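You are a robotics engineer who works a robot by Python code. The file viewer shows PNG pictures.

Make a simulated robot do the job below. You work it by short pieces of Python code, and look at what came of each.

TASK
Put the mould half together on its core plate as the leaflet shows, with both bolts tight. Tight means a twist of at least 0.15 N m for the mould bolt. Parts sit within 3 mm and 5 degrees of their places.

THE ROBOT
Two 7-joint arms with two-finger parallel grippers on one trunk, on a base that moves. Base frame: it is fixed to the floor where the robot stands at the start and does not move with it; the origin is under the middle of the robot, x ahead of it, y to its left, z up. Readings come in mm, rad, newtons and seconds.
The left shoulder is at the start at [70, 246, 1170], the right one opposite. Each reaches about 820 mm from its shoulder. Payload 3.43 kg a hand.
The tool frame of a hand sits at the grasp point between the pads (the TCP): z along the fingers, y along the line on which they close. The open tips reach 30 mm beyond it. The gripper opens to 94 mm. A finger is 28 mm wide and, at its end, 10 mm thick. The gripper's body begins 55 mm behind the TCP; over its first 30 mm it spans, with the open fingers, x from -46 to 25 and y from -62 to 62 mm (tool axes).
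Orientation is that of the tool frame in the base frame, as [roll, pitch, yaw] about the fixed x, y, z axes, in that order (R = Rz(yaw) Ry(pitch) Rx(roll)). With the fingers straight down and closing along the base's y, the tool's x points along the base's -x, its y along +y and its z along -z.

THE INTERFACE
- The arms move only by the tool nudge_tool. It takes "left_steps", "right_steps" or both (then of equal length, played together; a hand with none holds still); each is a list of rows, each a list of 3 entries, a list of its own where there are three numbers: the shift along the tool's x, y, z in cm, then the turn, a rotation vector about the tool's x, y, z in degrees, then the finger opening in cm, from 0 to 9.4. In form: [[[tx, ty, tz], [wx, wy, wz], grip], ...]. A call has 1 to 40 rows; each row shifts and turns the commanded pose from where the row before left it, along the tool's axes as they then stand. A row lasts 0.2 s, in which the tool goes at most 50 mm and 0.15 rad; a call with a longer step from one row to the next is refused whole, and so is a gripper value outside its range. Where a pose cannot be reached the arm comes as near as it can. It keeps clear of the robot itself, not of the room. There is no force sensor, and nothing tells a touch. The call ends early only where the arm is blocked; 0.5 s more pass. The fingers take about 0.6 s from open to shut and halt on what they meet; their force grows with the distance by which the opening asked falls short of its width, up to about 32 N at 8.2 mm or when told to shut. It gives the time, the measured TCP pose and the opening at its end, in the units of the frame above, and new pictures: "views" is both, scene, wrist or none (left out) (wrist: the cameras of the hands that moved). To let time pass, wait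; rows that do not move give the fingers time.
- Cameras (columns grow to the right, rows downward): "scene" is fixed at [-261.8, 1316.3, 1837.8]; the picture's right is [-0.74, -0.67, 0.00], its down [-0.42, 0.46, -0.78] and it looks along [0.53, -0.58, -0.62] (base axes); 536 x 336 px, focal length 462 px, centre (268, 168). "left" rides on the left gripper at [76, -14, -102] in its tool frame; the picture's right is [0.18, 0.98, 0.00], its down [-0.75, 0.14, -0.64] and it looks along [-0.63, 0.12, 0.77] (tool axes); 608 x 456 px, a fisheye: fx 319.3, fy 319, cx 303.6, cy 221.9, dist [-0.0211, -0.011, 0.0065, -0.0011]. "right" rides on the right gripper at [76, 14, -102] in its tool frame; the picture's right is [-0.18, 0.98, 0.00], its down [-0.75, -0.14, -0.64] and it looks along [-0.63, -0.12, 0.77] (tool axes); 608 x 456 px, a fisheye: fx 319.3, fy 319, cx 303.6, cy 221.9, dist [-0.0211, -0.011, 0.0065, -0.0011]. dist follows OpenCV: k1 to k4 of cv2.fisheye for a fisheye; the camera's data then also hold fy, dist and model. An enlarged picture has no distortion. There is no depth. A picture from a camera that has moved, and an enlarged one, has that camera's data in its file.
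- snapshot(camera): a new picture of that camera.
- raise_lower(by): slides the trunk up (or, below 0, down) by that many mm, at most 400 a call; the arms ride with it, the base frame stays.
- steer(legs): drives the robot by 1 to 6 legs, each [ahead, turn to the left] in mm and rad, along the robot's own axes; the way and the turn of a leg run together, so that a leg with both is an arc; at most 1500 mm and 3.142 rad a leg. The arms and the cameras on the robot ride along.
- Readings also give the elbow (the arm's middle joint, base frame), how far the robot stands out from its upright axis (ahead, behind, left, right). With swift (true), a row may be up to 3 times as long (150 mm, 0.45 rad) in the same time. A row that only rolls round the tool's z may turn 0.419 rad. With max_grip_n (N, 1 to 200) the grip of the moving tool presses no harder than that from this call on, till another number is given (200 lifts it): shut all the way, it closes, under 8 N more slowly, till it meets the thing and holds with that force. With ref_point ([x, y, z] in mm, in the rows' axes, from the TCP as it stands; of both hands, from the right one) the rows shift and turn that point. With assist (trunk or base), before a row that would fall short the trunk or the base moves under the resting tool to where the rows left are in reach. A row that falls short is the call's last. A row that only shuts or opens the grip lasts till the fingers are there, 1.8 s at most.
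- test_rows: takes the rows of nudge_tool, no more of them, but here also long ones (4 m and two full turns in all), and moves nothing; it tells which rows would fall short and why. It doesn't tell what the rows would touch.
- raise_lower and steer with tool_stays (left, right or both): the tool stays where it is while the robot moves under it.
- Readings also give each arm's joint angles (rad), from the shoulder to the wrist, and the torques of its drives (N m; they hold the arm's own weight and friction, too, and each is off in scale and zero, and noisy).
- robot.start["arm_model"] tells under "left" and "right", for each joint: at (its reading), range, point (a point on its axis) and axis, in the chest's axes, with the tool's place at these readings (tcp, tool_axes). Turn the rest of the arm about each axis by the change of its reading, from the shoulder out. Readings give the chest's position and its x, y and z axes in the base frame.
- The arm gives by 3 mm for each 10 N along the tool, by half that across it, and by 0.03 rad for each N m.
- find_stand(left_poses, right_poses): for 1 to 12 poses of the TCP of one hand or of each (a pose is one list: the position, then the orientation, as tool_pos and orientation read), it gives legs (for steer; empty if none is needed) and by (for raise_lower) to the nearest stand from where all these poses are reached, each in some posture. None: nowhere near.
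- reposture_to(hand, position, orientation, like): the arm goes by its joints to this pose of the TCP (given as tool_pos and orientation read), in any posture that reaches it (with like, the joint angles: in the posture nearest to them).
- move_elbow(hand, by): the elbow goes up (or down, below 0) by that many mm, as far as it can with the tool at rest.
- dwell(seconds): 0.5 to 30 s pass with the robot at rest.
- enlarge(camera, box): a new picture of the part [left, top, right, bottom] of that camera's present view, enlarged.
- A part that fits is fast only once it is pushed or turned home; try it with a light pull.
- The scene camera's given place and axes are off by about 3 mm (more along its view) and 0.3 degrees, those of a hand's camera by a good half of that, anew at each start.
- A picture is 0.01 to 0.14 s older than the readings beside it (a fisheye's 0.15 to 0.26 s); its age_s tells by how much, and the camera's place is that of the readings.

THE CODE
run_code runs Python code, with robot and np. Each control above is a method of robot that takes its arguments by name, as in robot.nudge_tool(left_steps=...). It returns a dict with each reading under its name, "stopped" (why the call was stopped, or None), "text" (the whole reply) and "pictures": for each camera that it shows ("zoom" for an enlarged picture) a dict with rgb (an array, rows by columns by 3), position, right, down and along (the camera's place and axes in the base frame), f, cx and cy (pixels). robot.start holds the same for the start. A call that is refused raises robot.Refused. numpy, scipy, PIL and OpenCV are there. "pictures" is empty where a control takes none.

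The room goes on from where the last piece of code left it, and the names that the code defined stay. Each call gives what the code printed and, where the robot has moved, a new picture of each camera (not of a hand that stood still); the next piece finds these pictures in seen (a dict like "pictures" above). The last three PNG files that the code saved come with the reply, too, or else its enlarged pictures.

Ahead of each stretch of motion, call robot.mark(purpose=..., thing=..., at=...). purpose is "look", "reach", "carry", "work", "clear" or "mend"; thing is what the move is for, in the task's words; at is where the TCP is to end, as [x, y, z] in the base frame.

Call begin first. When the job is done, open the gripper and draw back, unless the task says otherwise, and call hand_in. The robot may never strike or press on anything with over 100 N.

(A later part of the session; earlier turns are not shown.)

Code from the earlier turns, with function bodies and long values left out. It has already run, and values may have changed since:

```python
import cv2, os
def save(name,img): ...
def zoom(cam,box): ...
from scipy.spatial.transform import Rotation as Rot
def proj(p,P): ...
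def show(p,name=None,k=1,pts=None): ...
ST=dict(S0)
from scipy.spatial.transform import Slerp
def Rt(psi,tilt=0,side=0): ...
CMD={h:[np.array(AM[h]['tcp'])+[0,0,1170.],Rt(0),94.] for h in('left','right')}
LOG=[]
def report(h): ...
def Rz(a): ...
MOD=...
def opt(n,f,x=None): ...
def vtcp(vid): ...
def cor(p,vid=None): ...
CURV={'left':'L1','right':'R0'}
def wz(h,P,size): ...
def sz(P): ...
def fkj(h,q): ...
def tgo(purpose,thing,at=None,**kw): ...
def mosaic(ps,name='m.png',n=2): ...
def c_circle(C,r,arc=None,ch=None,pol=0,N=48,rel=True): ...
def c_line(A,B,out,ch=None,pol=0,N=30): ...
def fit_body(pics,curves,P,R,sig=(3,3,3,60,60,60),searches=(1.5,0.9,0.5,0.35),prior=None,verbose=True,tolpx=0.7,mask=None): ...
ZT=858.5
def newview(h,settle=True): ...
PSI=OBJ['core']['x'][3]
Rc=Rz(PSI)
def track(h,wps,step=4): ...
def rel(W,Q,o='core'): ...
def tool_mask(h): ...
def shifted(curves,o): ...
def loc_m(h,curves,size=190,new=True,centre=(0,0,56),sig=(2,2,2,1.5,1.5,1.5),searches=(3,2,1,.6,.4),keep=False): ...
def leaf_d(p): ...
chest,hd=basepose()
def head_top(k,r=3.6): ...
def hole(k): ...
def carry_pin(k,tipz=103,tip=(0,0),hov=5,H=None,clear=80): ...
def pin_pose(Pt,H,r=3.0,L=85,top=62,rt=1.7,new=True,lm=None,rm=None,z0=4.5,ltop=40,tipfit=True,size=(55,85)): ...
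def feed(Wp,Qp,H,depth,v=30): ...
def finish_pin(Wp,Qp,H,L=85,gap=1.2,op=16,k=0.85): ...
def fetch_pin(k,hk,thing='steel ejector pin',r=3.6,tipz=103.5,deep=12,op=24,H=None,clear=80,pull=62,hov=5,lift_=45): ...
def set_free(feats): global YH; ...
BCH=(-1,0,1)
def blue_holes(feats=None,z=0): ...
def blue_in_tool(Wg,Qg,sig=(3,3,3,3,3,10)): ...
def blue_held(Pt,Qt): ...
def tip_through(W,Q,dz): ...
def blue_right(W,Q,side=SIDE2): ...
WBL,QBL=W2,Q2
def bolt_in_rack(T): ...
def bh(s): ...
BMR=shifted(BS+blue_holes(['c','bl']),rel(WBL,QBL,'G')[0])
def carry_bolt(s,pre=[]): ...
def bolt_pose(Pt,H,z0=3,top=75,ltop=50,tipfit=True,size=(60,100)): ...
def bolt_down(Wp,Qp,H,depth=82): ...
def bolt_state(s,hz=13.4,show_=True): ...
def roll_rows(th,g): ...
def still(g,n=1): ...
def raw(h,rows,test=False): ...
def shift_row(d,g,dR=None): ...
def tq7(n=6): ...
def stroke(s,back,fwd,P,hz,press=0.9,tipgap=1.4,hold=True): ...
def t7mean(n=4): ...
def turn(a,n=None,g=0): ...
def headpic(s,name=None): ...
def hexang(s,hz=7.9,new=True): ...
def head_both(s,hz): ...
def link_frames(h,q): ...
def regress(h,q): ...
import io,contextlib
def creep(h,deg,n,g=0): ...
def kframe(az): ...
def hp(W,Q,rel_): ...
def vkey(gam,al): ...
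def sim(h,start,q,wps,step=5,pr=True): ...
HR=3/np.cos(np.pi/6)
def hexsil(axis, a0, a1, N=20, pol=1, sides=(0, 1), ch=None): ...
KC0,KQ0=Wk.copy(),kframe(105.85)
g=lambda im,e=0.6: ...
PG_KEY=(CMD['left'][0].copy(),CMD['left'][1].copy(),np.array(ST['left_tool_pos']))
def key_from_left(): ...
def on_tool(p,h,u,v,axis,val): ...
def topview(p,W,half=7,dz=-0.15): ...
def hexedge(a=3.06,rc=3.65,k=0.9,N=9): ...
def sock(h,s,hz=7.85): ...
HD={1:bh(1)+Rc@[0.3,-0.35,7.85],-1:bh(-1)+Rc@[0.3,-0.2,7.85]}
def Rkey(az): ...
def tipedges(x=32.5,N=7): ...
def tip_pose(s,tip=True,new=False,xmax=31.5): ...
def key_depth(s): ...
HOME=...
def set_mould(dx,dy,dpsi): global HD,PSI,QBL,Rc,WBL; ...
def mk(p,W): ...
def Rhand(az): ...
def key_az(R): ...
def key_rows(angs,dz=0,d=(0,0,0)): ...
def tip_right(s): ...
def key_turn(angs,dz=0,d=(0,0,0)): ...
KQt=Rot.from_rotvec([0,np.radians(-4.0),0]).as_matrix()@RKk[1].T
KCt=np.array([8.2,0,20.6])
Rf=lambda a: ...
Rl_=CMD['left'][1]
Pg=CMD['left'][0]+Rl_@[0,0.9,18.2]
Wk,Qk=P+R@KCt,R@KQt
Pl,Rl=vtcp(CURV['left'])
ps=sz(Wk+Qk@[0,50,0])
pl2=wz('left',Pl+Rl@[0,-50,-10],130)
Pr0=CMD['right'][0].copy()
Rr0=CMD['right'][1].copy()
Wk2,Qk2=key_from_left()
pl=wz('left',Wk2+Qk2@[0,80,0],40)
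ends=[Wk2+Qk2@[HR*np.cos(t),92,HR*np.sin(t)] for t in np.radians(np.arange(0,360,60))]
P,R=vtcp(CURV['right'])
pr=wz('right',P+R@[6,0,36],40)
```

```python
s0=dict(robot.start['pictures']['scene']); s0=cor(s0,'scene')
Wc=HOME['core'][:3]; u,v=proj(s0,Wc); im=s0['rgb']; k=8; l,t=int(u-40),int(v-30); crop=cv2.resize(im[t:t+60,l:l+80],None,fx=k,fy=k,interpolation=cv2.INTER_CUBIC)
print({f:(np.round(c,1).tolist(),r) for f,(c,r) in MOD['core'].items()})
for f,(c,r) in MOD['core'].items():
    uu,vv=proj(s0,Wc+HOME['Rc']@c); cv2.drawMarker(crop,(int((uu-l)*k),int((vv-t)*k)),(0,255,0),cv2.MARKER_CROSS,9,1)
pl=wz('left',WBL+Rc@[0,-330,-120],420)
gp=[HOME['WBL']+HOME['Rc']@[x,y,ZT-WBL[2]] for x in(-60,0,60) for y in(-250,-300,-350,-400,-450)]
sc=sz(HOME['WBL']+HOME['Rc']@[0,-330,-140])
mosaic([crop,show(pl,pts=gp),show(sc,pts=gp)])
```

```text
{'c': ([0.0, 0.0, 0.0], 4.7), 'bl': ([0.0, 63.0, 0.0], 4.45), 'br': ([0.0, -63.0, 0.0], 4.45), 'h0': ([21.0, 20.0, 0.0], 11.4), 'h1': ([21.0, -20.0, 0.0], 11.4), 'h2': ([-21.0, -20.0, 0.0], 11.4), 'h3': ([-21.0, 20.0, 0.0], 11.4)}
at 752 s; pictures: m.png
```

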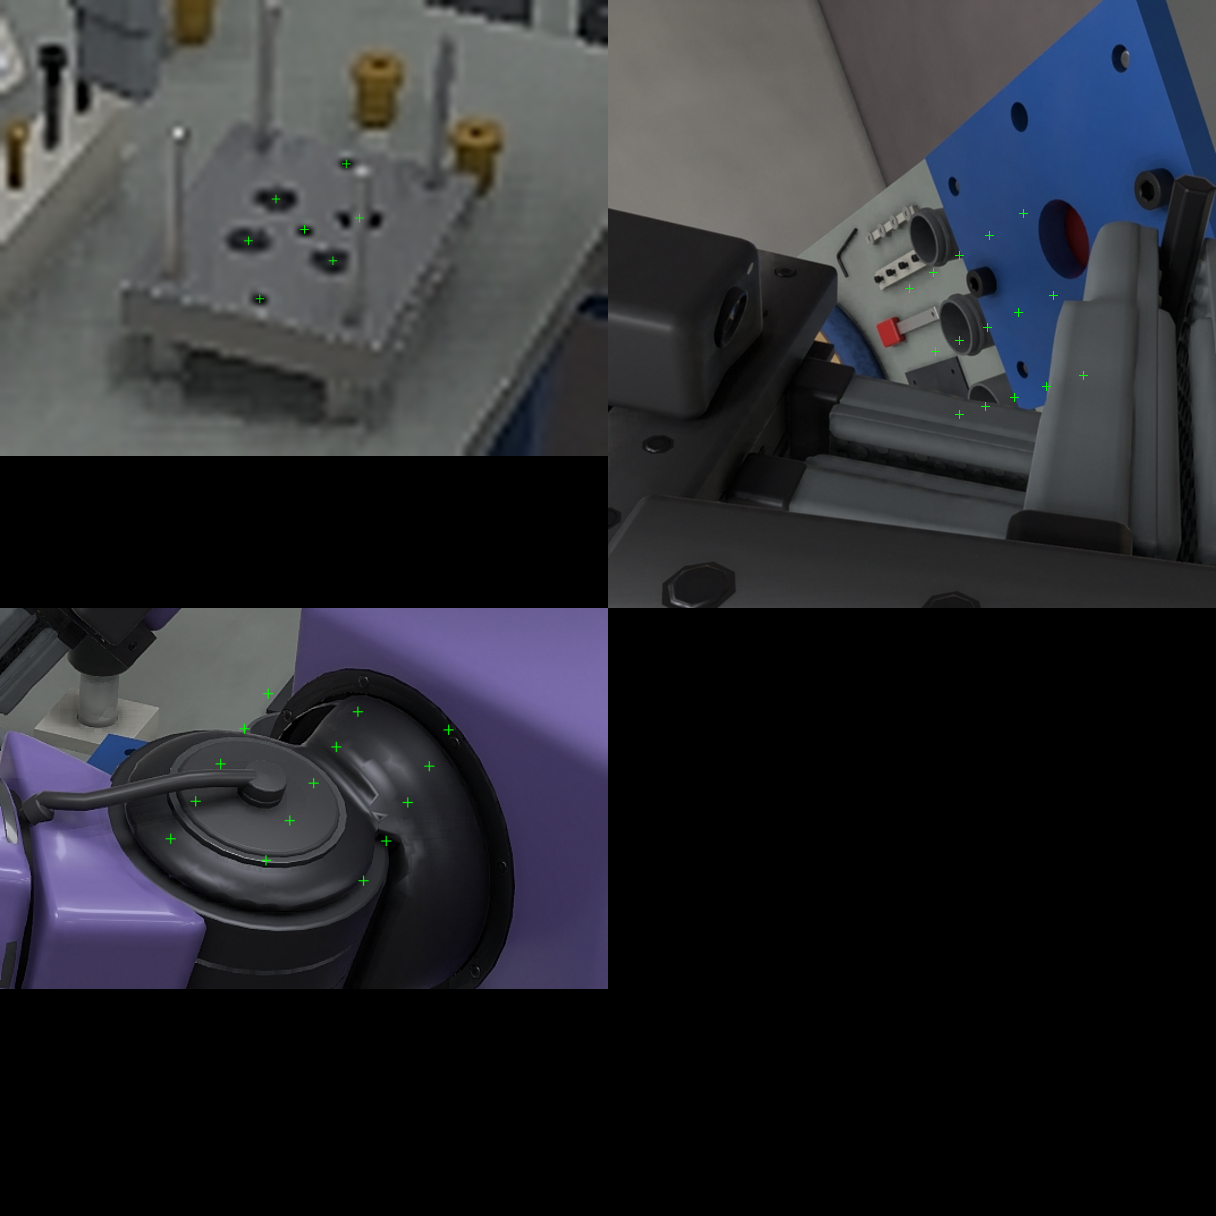

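```python
RP=Rt(HOME['PSI']+90,38); CP=np.array([-14,0,30.])
def push_pose(y,h=63,x=0): return np.r_[(HOME['W0']+HOME['Rc']@[x,y,0])[:2],ZT+h]-RP@CP
Pq=push_pose(-36.5-80-14); sl=Slerp([0,1],Rot.from_matrix([Rr0,RP])); Rf=lambda a:sl(a).as_matrix()
wr=[(Pr0-Rr0@[0,0,6],None,24,30,0.3),(Pr0-Rr0@[0,0,50],None,30,90),(np.r_[(Pq+HOME['Rc']@[0,25,0])[:2],1090],Rf(0.8),60,160),(Pq+HOME['Rc']@[0,-10,75],RP,None,140),(Pq,None,None,80)]
P0=CMD['left'][0].copy(); R0=CMD['left'][1].copy(); Pk,Rk_=PG_KEY[0],PG_KEY[1]; sl2=Slerp([0,1],Rot.from_matrix([R0,Rk_])); Rg=lambda a:sl2(a).as_matrix()
wl=[(None,None,None,50,1.1),(P0+[0,25,0],Rg(0.05),None,80),(Pk+[-14,-70,190],Rg(0.5),None,150),(Pk+[0,-8,85],Rg(0.9),None,150),(Pk+[0,0,25],Rk_,None,110),(Pk+[0,0,7],None,None,45)]
track('right',wr); track('left',wl)
r=tgo('carry','hex key',at=Pk,left=wl,right=wr)
newview('left'); newview('right')
Wk2,Qk2=key_from_left(); print('key vs its place',KQ0.T@(Wk2-KC0),np.degrees(Rot.from_matrix(KQ0.T@Qk2).as_rotvec()),ST['left_width'])
ps=sz(KC0+KQ0@[0,50,5]); pr=wz('right',opt('G',(0,-80,15)),170); pl=wz('left',Wk2+Qk2@[0,80,0],40); ends=[Wk2+Qk2@[HR*np.cos(t),92,HR*np.sin(t)] for t in np.radians(np.arange(0,360,60))]
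mosaic([g(show(pl,pts=ends)),show(pr,pts=[opt('G',(x,-80,z)) for x in(-63,63) for z in(0,-14,54)])]); show(ps,'s.png',k=2,pts=[Wk2+Qk2@p for p in([0,92,0],[0,0,0],[32.5,0,0])])
```

```text
0 [ 584.  253. 1121.] [1.76 0.65 1.36 2.04 1.33 0.75 1.51] 0.0 [ 355. -155. 1302.] 378
4 [ 568.  219. 1150.] [1.8  0.78 1.42 2.12 1.44 0.84 1.4 ] 0.0 [ 325. -180. 1307.] 360
8 [ 575.  115. 1119.] [1.75 0.93 1.4  1.93 1.72 1.18 1.15] 0.0 [ 292. -205. 1291.] 405
12 [ 585.   23. 1066.] [1.68 0.92 1.32 1.6  1.81 1.53 1.  ] 0.0 [ 297. -204. 1274.] 479
16 [591.   3. 983.] [1.51 0.82 1.3  1.38 1.82 1.55 0.93] 0.0 [ 319. -188. 1238.] 520
20 [589.   9. 937.] [1.4  0.78 1.32 1.32 1.81 1.48 0.92] 0.0 [ 325. -180. 1214.] 530
0 [ 546.  306. 1127.] [ 1.83  1.08  1.29  2.1  -0.53 -1.13  0.85] 0.0 [ 460.  729. 1294.] 364
4 [ 546.  306. 1127.] [ 1.82  1.08  1.3   2.1  -0.53 -1.14  0.85] 0.0 [ 460.  729. 1293.] 364
8 [ 552.  352. 1119.] [ 1.84  1.17  1.29  2.1  -0.52 -1.32  0.78] 0.0 [ 441.  748. 1289.] 363
12 [ 581.  456. 1076.] [ 1.83  1.3   1.26  2.06 -0.65 -1.65  0.51] 0.0 [ 412.  771. 1279.] 374
16 [595. 517. 980.] [ 1.69  1.35  1.17  2.08 -1.14 -1.54  0.19] 0.0 [ 402.  778. 1259.] 368
20 [597. 529. 906.] [ 1.56  1.29  1.08  2.03 -1.44 -1.33  0.1 ] 0.0 [ 415.  769. 1245.] 381
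22 [597. 529. 897.] [ 1.55  1.27  1.07  2.02 -1.46 -1.3   0.09] 0.0 [ 418.  767. 1243.] 385
23 rows: every row is in reach
left tcp [596.3 530.3 894. ] cmd [596.63 529.44 897.2 ] d [-0.33  0.86 -3.2 ] drot [-0.39  0.34  0.01] w 6.6 
  q [1.536, 1.272, 1.077, 2.014, -1.454, -1.3, 0.084] elbow [418.9, 770.8, 1244.8] tq [10.15, -0.09, 6.92, 1.91, -0.08, 0.12, -0.16] chest [133.5, 302.8, 1258.8] t 756.7
right tcp [591.4   9.2 937. ] cmd [589.27   8.95 936.52] d [2.13 0.25 0.48] drot [ 0.06 -0.05 -0.05] w 60.1 
  q [1.473, 0.763, 1.206, 1.321, 1.915, 1.438, 0.899] elbow [332.4, -177.4, 1222.4] tq [18.04, 0.78, 7.76, -0.25, 0.47, 0.23, -0.01] chest [133.5, 302.8, 1258.8] t 756.7
key vs its place [-0.09  1.49  5.44] [-0.2   0.38 -0.15] 6.6
at 757 s; pictures: scene, right, left, m.png, s.png
```

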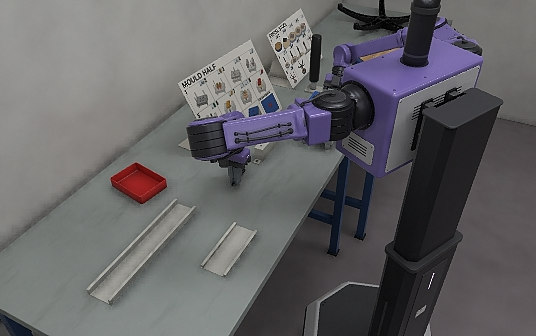

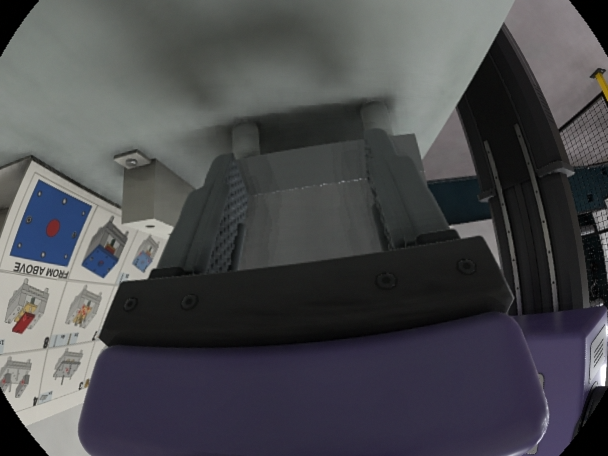

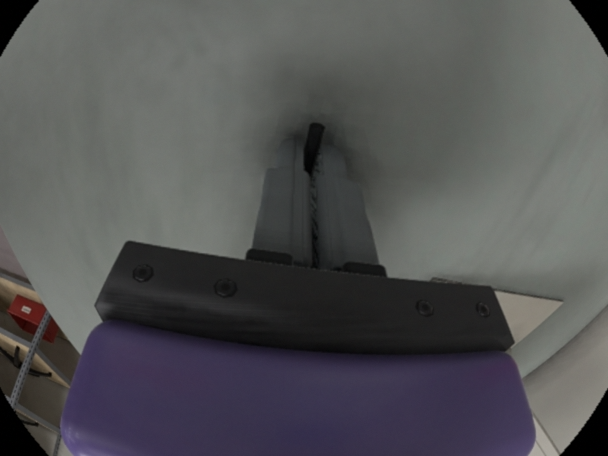

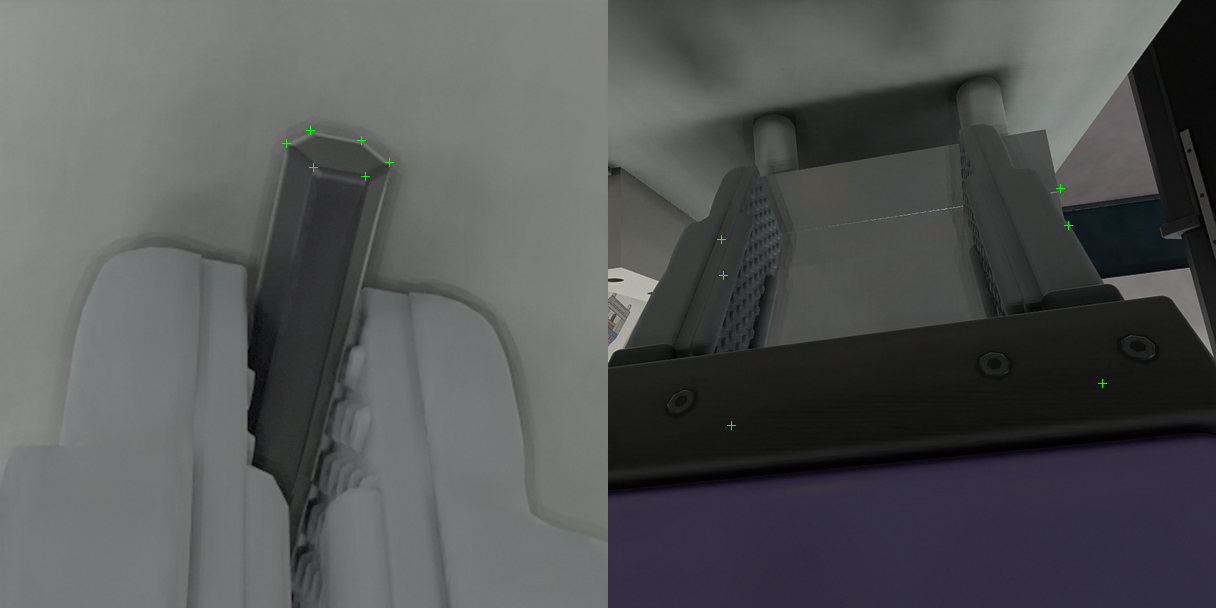

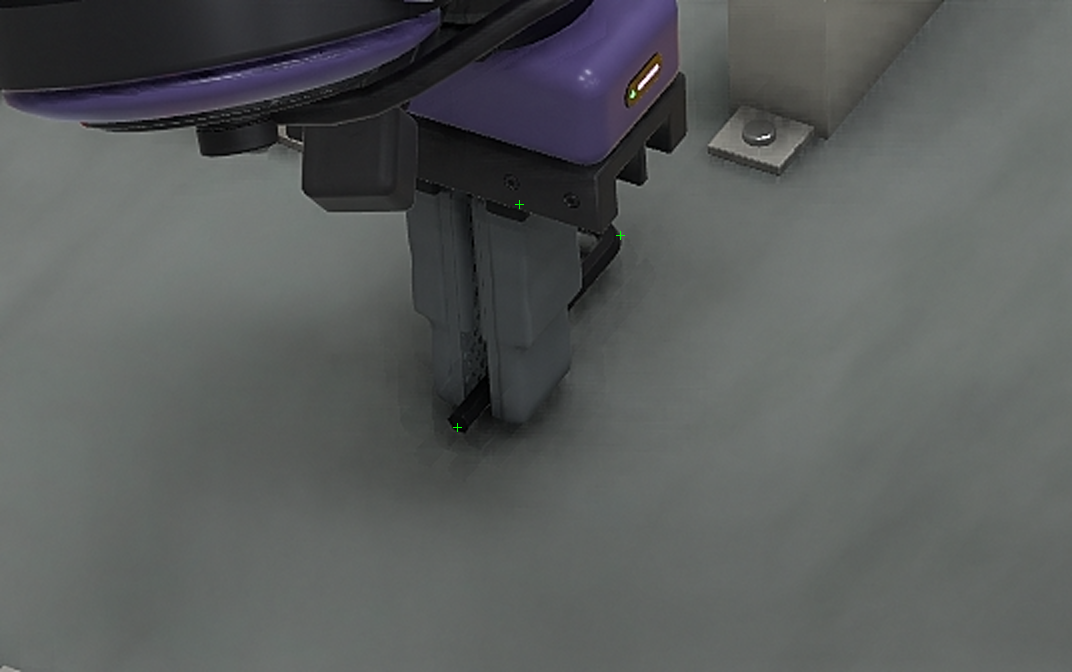

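```python
Pd=CMD['left'][0]+KQ0@[0,-0.8,-6.0]
tgo(None,None,left=[(Pd,None,None,12),(None,None,None,50,0.4)])
print(np.array(ST['left_tool_pos'])-PG_KEY[2])
PF=np.array([575,470,1120.]); RF=Rt(-78,35); sl2=Slerp([0,1],Rot.from_matrix([Rk_,RF])); Rg=lambda a:sl2(a).as_matrix()
wl=[(None,None,20,50,0.4),(None,None,None,50,0.3),(Pd+[0,0,25],None,24,60),(Pd+[-4,-5,120],Rg(0.4),50,150),(PF,RF,80,150)]
track('left',wl)
r=tgo('clear','hex key',left=wl)
newview('left'); ps=sz(KC0+KQ0@[0,50,5]); pk=wz('left',KC0+KQ0@[8,45,0],130); pts=[KC0+KQ0@p for p in([0,92,0],[0,0,0],[32.5,0,0])]
pm=wz('left',opt('G',(0,0,20)),260)
mosaic([show(ps,k=2,pts=pts),show(pk,pts=pts),show(pm,pts=[HD[1],HD[-1]])])
```

```text
7 rows: every row is in reach
left tcp [596.1 529.1 890.1] cmd [596.85 528.67 891.2 ] d [-0.75  0.43 -1.1 ] drot [-0.02  0.09  0.07] w 6.6 
  q [1.529, 1.26, 1.072, 2.005, -1.468, -1.286, 0.087] elbow [419.9, 764.7, 1239.4] tq [9.77, -0.17, 5.71, 2.02, -0.09, 0.11, -0.1] chest [131.3, 302.5, 1259.8] t 758.8
[-0.1 -2.   0.8]
0 [597. 529. 891.] [ 1.53  1.26  1.07  2.01 -1.47 -1.29  0.09] 0.0 [ 420.  765. 1242.] 387
4 [597. 529. 898.] [ 1.56  1.27  1.06  2.02 -1.46 -1.3   0.09] 0.0 [ 419.  766. 1244.] 385
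8 [594. 525. 986.] [ 1.7   1.49  1.16  2.17 -1.25 -1.39 -0.03] 0.0 [ 365.  796. 1255.] 346
12 [ 579.  483. 1094.] [ 1.82  1.66  1.32  2.31 -0.95 -1.33 -0.17] 0.0 [ 320.  811. 1254.] 310
14 [ 575.  470. 1120.] [ 1.84  1.68  1.36  2.33 -0.88 -1.3  -0.2 ] 0.0 [ 314.  812. 1254.] 303
15 rows: every row is in reach
left tcp [ 575.5  471.6 1118.4] cmd [ 575.  470. 1120.] d [ 0.5  1.6 -1.6] drot [-0.23 -0.08 -0.17] w 82.7 
  q [1.916, 1.691, 1.286, 2.332, -0.881, -1.304, -0.201] elbow [314.1, 812.0, 1249.8] tq [6.25, -2.39, 7.0, 0.84, 0.29, 0.56, -0.14] chest [133.4, 302.1, 1259.9] t 762.7
at 763 s; pictures: scene, left, m.png
```

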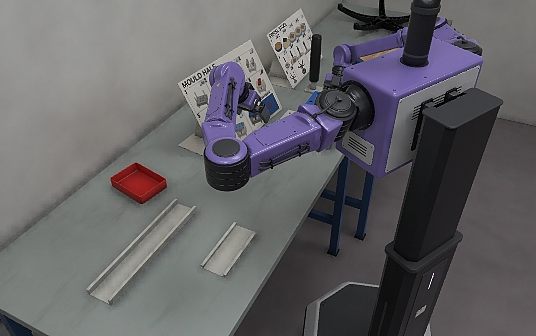

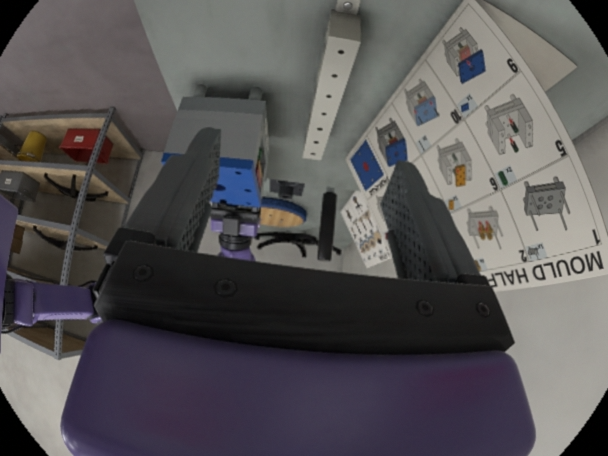

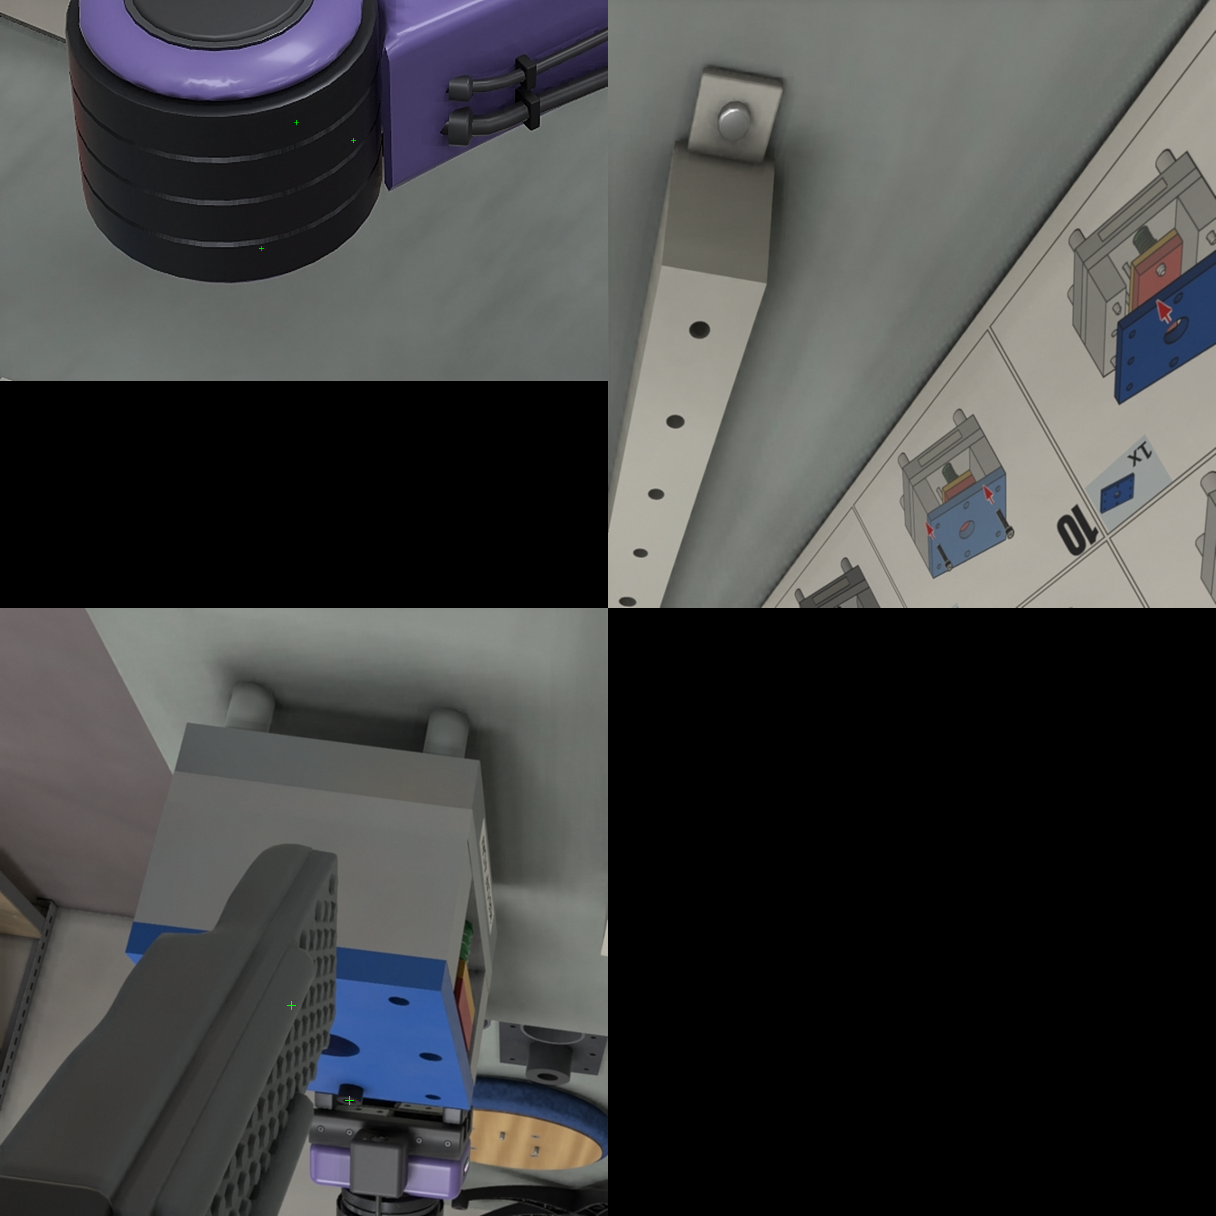

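```python
bo=rel(WBL,QBL,'G')[0]
FACE=[c_line([-58,78,-14.15],[58,78,-14.15],[0,0,1],N=30),c_line([20,78,54.2],[58,78,54.2],[0,0,1],ch=BCH,N=16),c_line([25,78,70.2],[58,78,70.2],[0,0,1],N=16),c_line([-63,78,-12],[-63,78,66],[-1,0,0],N=30),c_line([63,78,-30],[63,78,66],[1,0,0],N=30),c_line([20,-78,70.2],[58,-78,70.2],[0,-1,0],ch=BCH,N=12),c_line([63,-70,70.2],[63,70,70.2],[1,0,0],N=24)]
HOL=shifted([c_circle(np.r_[c[:2],0],r,ch=BCH,pol=1,N=36) for f,(c,r) in MOD['blue'].items() if c[0]>20],bo)
def mould_left(dy,dpsi=0,dx=0,se=(3,2,1,.6)):
    Wg=HOME['W0']+HOME['Rc']@[dx,dy,0]; Qg=Rz(dpsi)@HOME['Rc']; p=wz('left',Wg+[0,0,25],220)
    W,Q=fit_body([p],FACE+HOL,Wg,Qg,sig=(4,4,.3,15,15,20),searches=se)
    d=HOME['Rc'].T@(W-HOME['W0']); rv=np.degrees(Rot.from_matrix(HOME['Rc'].T@Q).as_rotvec()); print('mould from home',d,'rot',rv); return d,rv,p
dref,rref,p=mould_left(-36.5,-0.9,-0.5)
o_=np.array([1.5,0.3,0.3])
Pa=push_pose(-36.5-78-5,h=47)-o_; Pb=push_pose(-36.5-78+7,h=47)-o_
tgo('mend','core plate',at=push_pose(-78,h=47),right=[(Pa,None,None,40),(Pb,None,None,14)])
newview('right'); d1,r1,p1=mould_left(-31,-0.3,-0.5,se=(4,2,1,.6)); pr=wz('right',opt('G',(0,-75,-15)),170); mosaic([p1,pr])
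```

```text
fit n 250 inl 0.99 rms px 0.44 sd [0.08 0.16 0.08 0.6  0.85 0.92]
mould from home [ -0.65 -35.31   0.78] rot [-0.08 -0.15 -0.69]
9 rows: every row is in reach
right tcp [583.5  25.1 920.9] cmd [580.56  30.49 920.22] d [ 2.94 -5.39  0.68] drot [-0.23 -0.25 -0.81] w 60.4 
  q [1.445, 0.761, 1.206, 1.368, 1.913, 1.356, 0.969] elbow [330.2, -177.3, 1218.4] tq [15.31, -4.35, 8.21, 4.83, 1.77, 1.06, -0.33] chest [134.7, 301.8, 1259.4] t 765.3
fit n 249 inl 0.99 rms px 0.45 sd [0.08 0.16 0.08 0.6  0.85 0.91]
mould from home [ -0.79 -34.6    1.24] rot [-0.19 -0.16 -0.7 ]
at 766 s; pictures: scene, right, left, m.png
```

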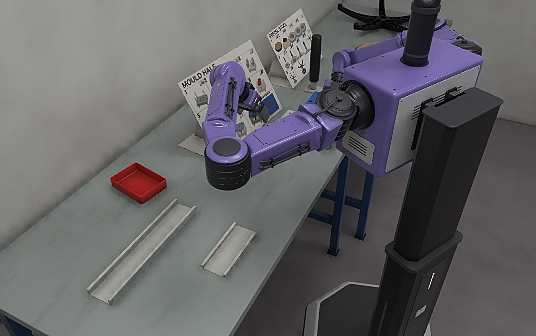

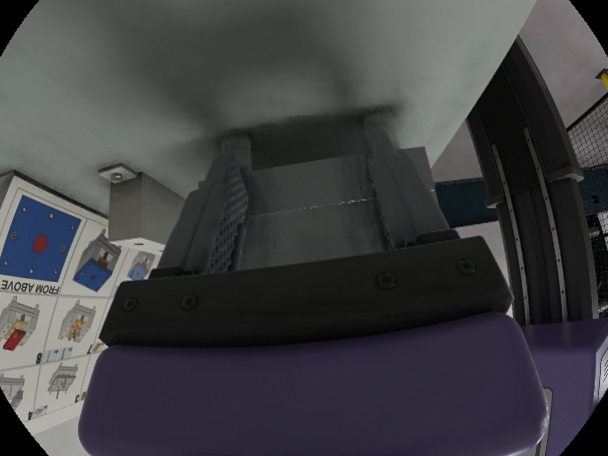

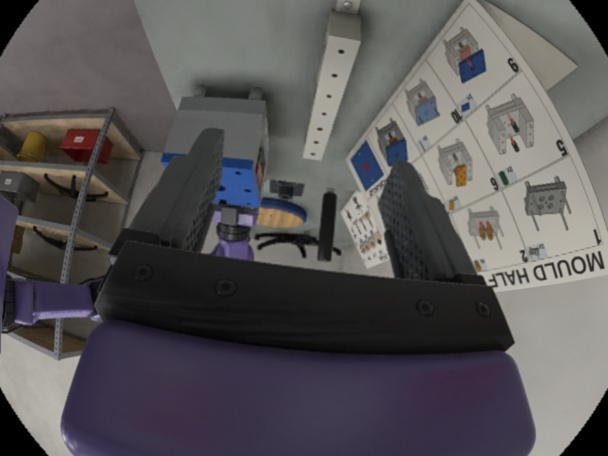

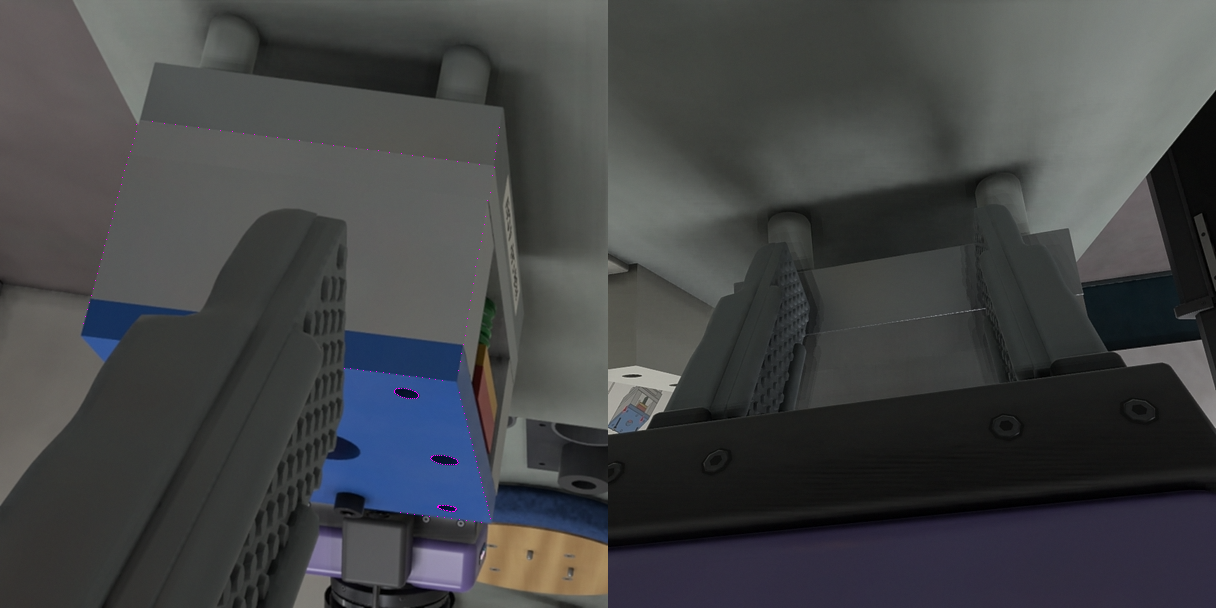

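```python
free=[l for l in LOG if 756<l['clock']<764 and 'right_joint torques' in l]; t0=np.mean([l['right_joint torques'] for l in free],0); print(len(free),t0)
def force():
    q=np.array(ST['right_joint angles']); p,r,pts,J=fkj('right',q); Jm=J.copy(); Jm[:3]*=0.3
    dt=np.array(ST['right_joint torques'])-t0; sg=np.array([.8,.6,.5,.5,.15,.15,.05])
    c=r@np.array([-14,0,30.])/1000; Jc=Jm[:3]+np.cross(Jm[3:].T,c).T
    A=np.vstack([Jc.T/sg[:,None],np.zeros((1,3))]); A=np.hstack([A,np.r_[Jm[5]/sg,1/1.0][:,None]])
    x=np.linalg.lstsq(A,np.r_[dt/sg,0],rcond=None)[0]; F=HOME['Rc'].T@Rz(hd)@x[:3]
    print('F core',F.round(1),'Mz',x[3].round(2),'resid',(A@x-np.r_[dt/sg,0]).round(1)); return F
F=force(); newview('left'); d1,r1,p1=mould_left(-35,-0.7,-0.5)
```

```text
5 [17.67  0.41  7.82 -0.42  0.47  0.24 -0.03]
F core [ 0.2 11.  -0.6] Mz 0.3 resid [ 0.1 -0.9 -0.3 -1.1  0.1  0.4 -0.   0.3]
fit n 248 inl 0.99 rms px 0.46 sd [0.08 0.16 0.08 0.6  0.87 0.94]
mould from home [ -1.4  -35.68   0.85] rot [-0.05 -0.15 -0.68]
at 766 s; pictures: 1752_zoom.png
```

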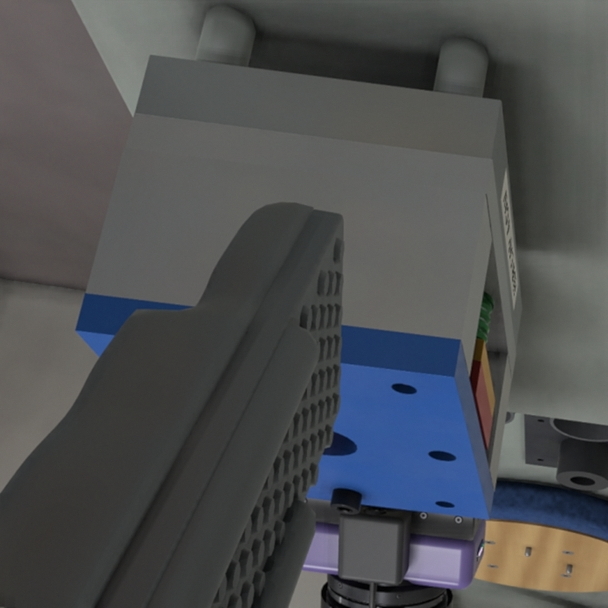

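```python
ey=HOME['Rc'][:,1]
with contextlib.redirect_stdout(io.StringIO()): tgo(None,None,right=[(CMD['right'][0]+9*ey,None,None,14)])
report('right'); F=force(); newview('left'); d1,r1,p1=mould_left(-31,-0.5,-1,se=(5,3,1.5,.6)); save('m.png',show(p1))
```

```text
right tcp [582.6  27.8 921.6] cmd [577.74  39.04 920.22] d [  4.86 -11.24   1.38] drot [-0.75 -0.51 -0.53] w 60.2 
  q [1.452, 0.764, 1.204, 1.391, 1.902, 1.34, 0.995] elbow [331.1, -175.7, 1221.4] tq [13.05, -8.78, 9.01, 9.14, 3.59, 1.83, -0.1] chest [133.6, 298.9, 1258.4] t 767.4
F core [ 0.3 22.1 -1.1] Mz 0.08 resid [ 0.4 -1.1 -0.4 -1.  -0.   0.4  0.   0.1]
fit n 250 inl 0.98 rms px 0.42 sd [0.08 0.16 0.08 0.61 0.9  0.95]
mould from home [ -0.72 -33.    -0.1 ] rot [-0.01 -0.08 -0.48]
at 768 s; pictures: scene, m.png
```

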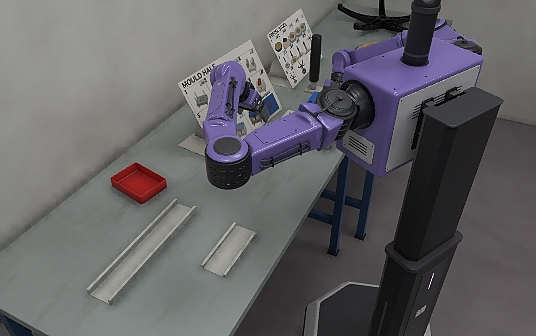

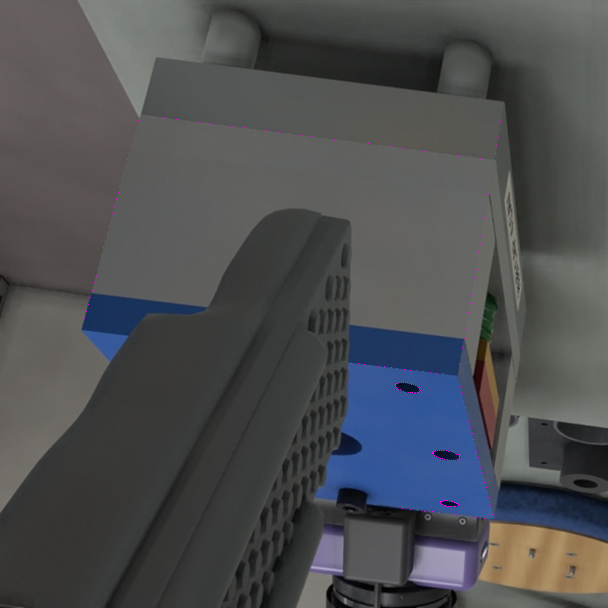

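```python
with contextlib.redirect_stdout(io.StringIO()): tgo(None,None,right=[(CMD['right'][0]+28*ey,None,None,20)])
report('right'); F=force(); newview('left')
Pn=np.array(ST['right_tool_pos']); dy=-33+(Pn-[582.6,27.8,921.6])@ey; print(dy)
d1,r1,p1=mould_left(dy,-0.4,-0.7,se=(5,3,1.5,.6)); save('m.png',show(p1))
```

```text
right tcp [574.6  54.7 919.6] cmd [568.97  65.63 920.22] d [  5.63 -10.93  -0.62] drot [-0.61 -0.56 -0.43] w 60.2 
  q [1.45, 0.754, 1.206, 1.464, 1.895, 1.278, 1.082] elbow [332.9, -176.3, 1217.4] tq [12.86, -9.16, 8.97, 10.13, 3.7, 1.76, 0.03] chest [133.7, 298.4, 1258.4] t 769.9
F core [-0.3 23.6 -1.3] Mz -0.08 resid [-0.1 -1.2 -0.6 -2.   0.6  0.5 -0.2 -0.1]
-4.9165669367495255
fit n 246 inl 0.98 rms px 0.46 sd [0.08 0.16 0.09 0.63 0.93 0.98]
mould from home [-0.2  -4.12  0.16] rot [-0.01 -0.13 -0.2 ]
at 770 s; pictures: scene, right, m.png
```

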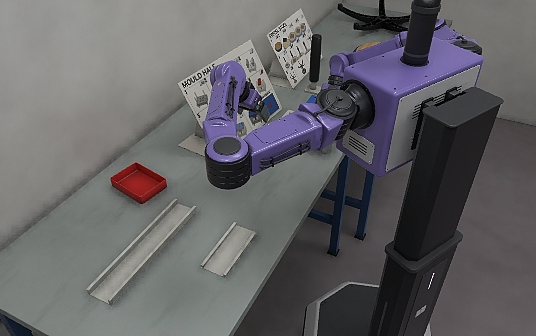

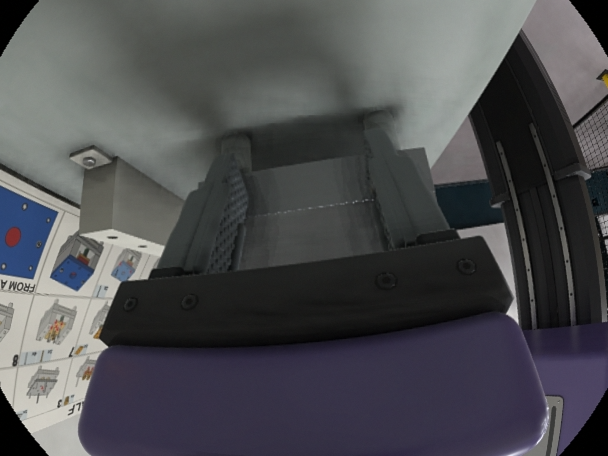

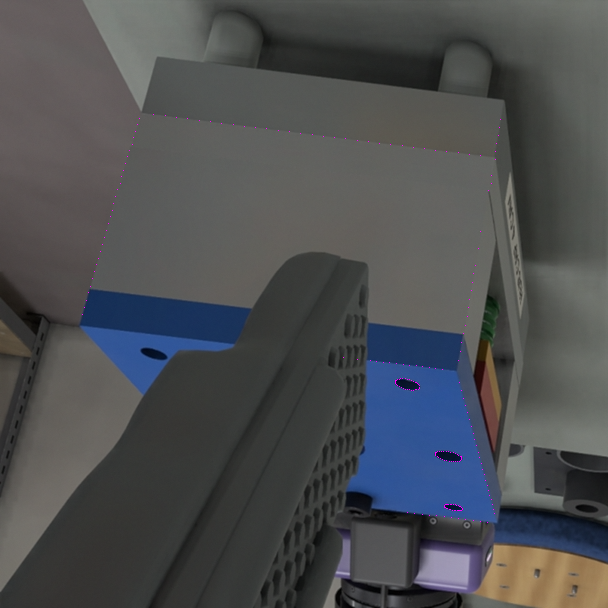

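```python
with contextlib.redirect_stdout(io.StringIO()): tgo(None,None,right=[(CMD['right'][0]+4.6*ey,None,None,12),(None,None,None,20,0.3)])
set_mould(0,0,0)
P0=CMD['right'][0].copy(); PF=opt('core',(10,-240,215)); RF=Rt(PSI-270,33)
wr=[(P0-14*ey,None,None,30),(P0-50*ey+[0,0,25],None,None,90),(PF,RF,90,150)]
track('right',wr)
tgo('clear','core plate',right=wr)
newview('left'); newview('right')
d1,r1,p1=mould_left(0)
p=wz('right',opt('G',(0,-20,65)),190); W,Q=fit_body([p],BMR,opt('G',(0,0,0)),Rc,sig=(4,4,.5,5,5,20),searches=(4,2,1,.6,.4),mask=tool_mask('right')); print('right: mould from home',Rc.T@(W-HOME['W0']),np.degrees(Rot.from_matrix(Rc.T@Q).as_rotvec()))
pk=wz('right',KC0+KQ0@[8,45,0],130); pts=[KC0+KQ0@q for q in([0,92,0],[0,0,0],[32.5,0,0])]
pin=wz('left',opt('G',(55,10,28)),90)
mosaic([p,show(pk,pts=pts),p1,g(pin['rgb'],0.7)])
```

```text
0 [568.  69. 920.] [1.42 0.75 1.23 1.48 1.89 1.28 1.1 ] 0.0 [ 333. -175. 1217.] 502
4 [579.  35. 936.] [1.42 0.78 1.28 1.41 1.84 1.4  1.01] 0.0 [ 326. -181. 1218.] 514
8 [ 601.  -15. 1026.] [1.59 0.84 1.31 1.37 1.77 1.66 0.92] 0.0 [ 317. -191. 1257.] 522
12 [ 622.  -61. 1122.] [1.79 0.81 1.28 1.21 1.69 1.95 0.77] 0.0 [ 321. -185. 1299.] 547
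13 [ 624.  -64. 1129.] [1.8  0.8  1.28 1.2  1.69 1.97 0.75] 0.0 [ 322. -184. 1302.] 550
14 rows: every row is in reach
right tcp [ 623.8  -62.8 1129.7] cmd [ 623.83  -63.89 1128.97] d [-0.03  1.09  0.73] drot [ 0.13  0.17 -0.03] w 89.6 
  q [1.871, 0.782, 1.157, 1.194, 1.785, 1.929, 0.742] elbow [324.9, -178.8, 1314.9] tq [18.73, -2.51, 7.57, -2.4, 0.39, 0.31, -0.07] chest [134.2, 302.1, 1259.9] t 775.0
fit n 242 inl 0.99 rms px 0.49 sd [0.08 0.16 0.09 0.62 0.91 0.92]
mould from home [-0.44 -0.31  0.79] rot [-0.11 -0.17 -0.17]
fit n 522 inl 0.94 rms px 0.16 sd [0.05 0.11 0.05 0.38 0.45 0.44]
right: mould from home [-0.99  1.03  1.08] [ 0.13  0.03 -0.23]
at 775 s; pictures: scene, right, left, m.png
```

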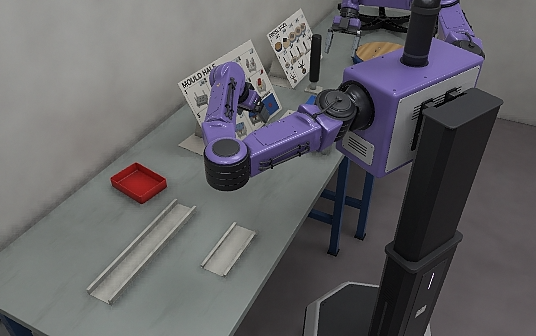

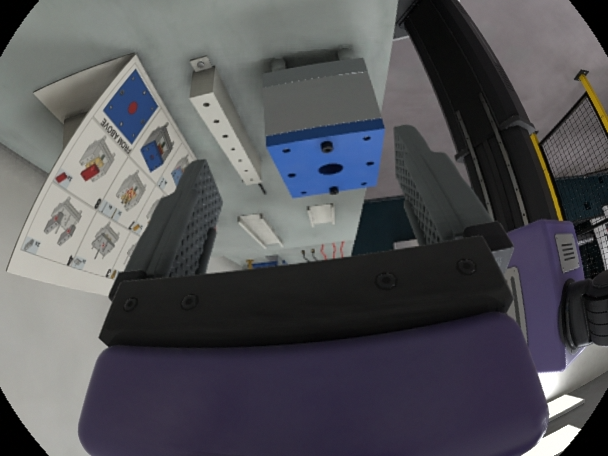

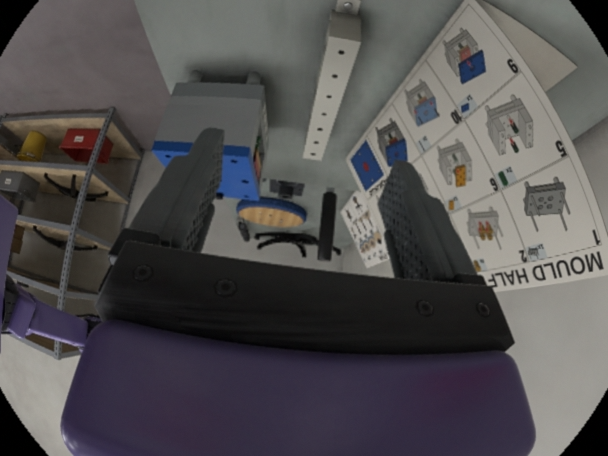

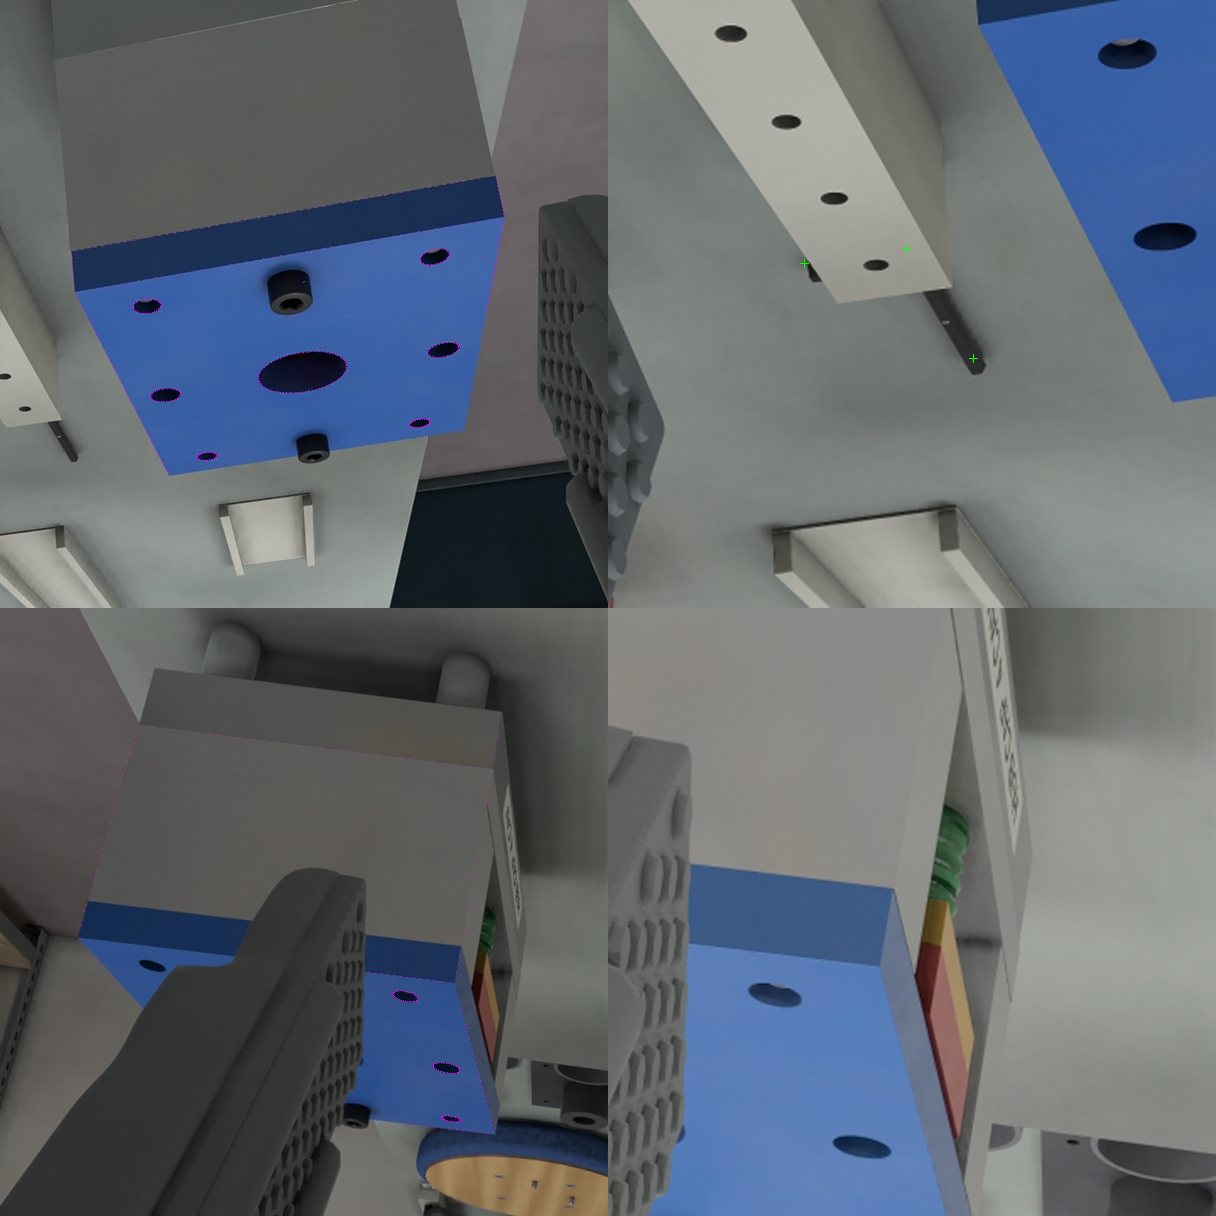

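```python
a=robot.start['pictures']['scene']['rgb']; b=robot.snapshot(camera='scene')['pictures']['scene']['rgb']
save('a.png',np.vstack([cv2.resize(x,None,fx=2,fy=2,interpolation=cv2.INTER_CUBIC) for x in(a,b)]))
z1=zoom('left',[340,0,608,300]); z2=zoom('right',[0,45,200,300])
save('b.png',np.hstack([cv2.resize(np.rot90(z['rgb'],2).copy(),(760,860),interpolation=cv2.INTER_CUBIC) for z in(z1,z2)]))
loc_m('right',BMR,size=190,centre=(0,-20,65)); o=[sock('right',-1),sock('right',1)]; save('h.png',np.hstack([x[2] for x in o]))
print(ST['left_width'],ST['right_width'],ST['left_tool_pos'],ST['right_tool_pos'])
```

```text
fit n 525 inl 0.94 rms px 0.15 sd [0.05 0.11 0.05 0.37 0.43 0.42]
right view corr [ 1.82  0.07 -0.6  -1.77 -1.24  3.6 ] true-cmd [ 2.36  0.08 -0.31]
right -1 head [ 0.17 -0.17  7.86] corner angle 51.5 score 0.81 0.47
right 1 head [0.48 0.24 7.86] corner angle 51.5 score 0.61 0.4
80.0 89.6 [575.0, 472.1, 1118.0] [623.9, -62.8, 1129.5]
at 775 s; pictures: a.png, b.png, h.png
```

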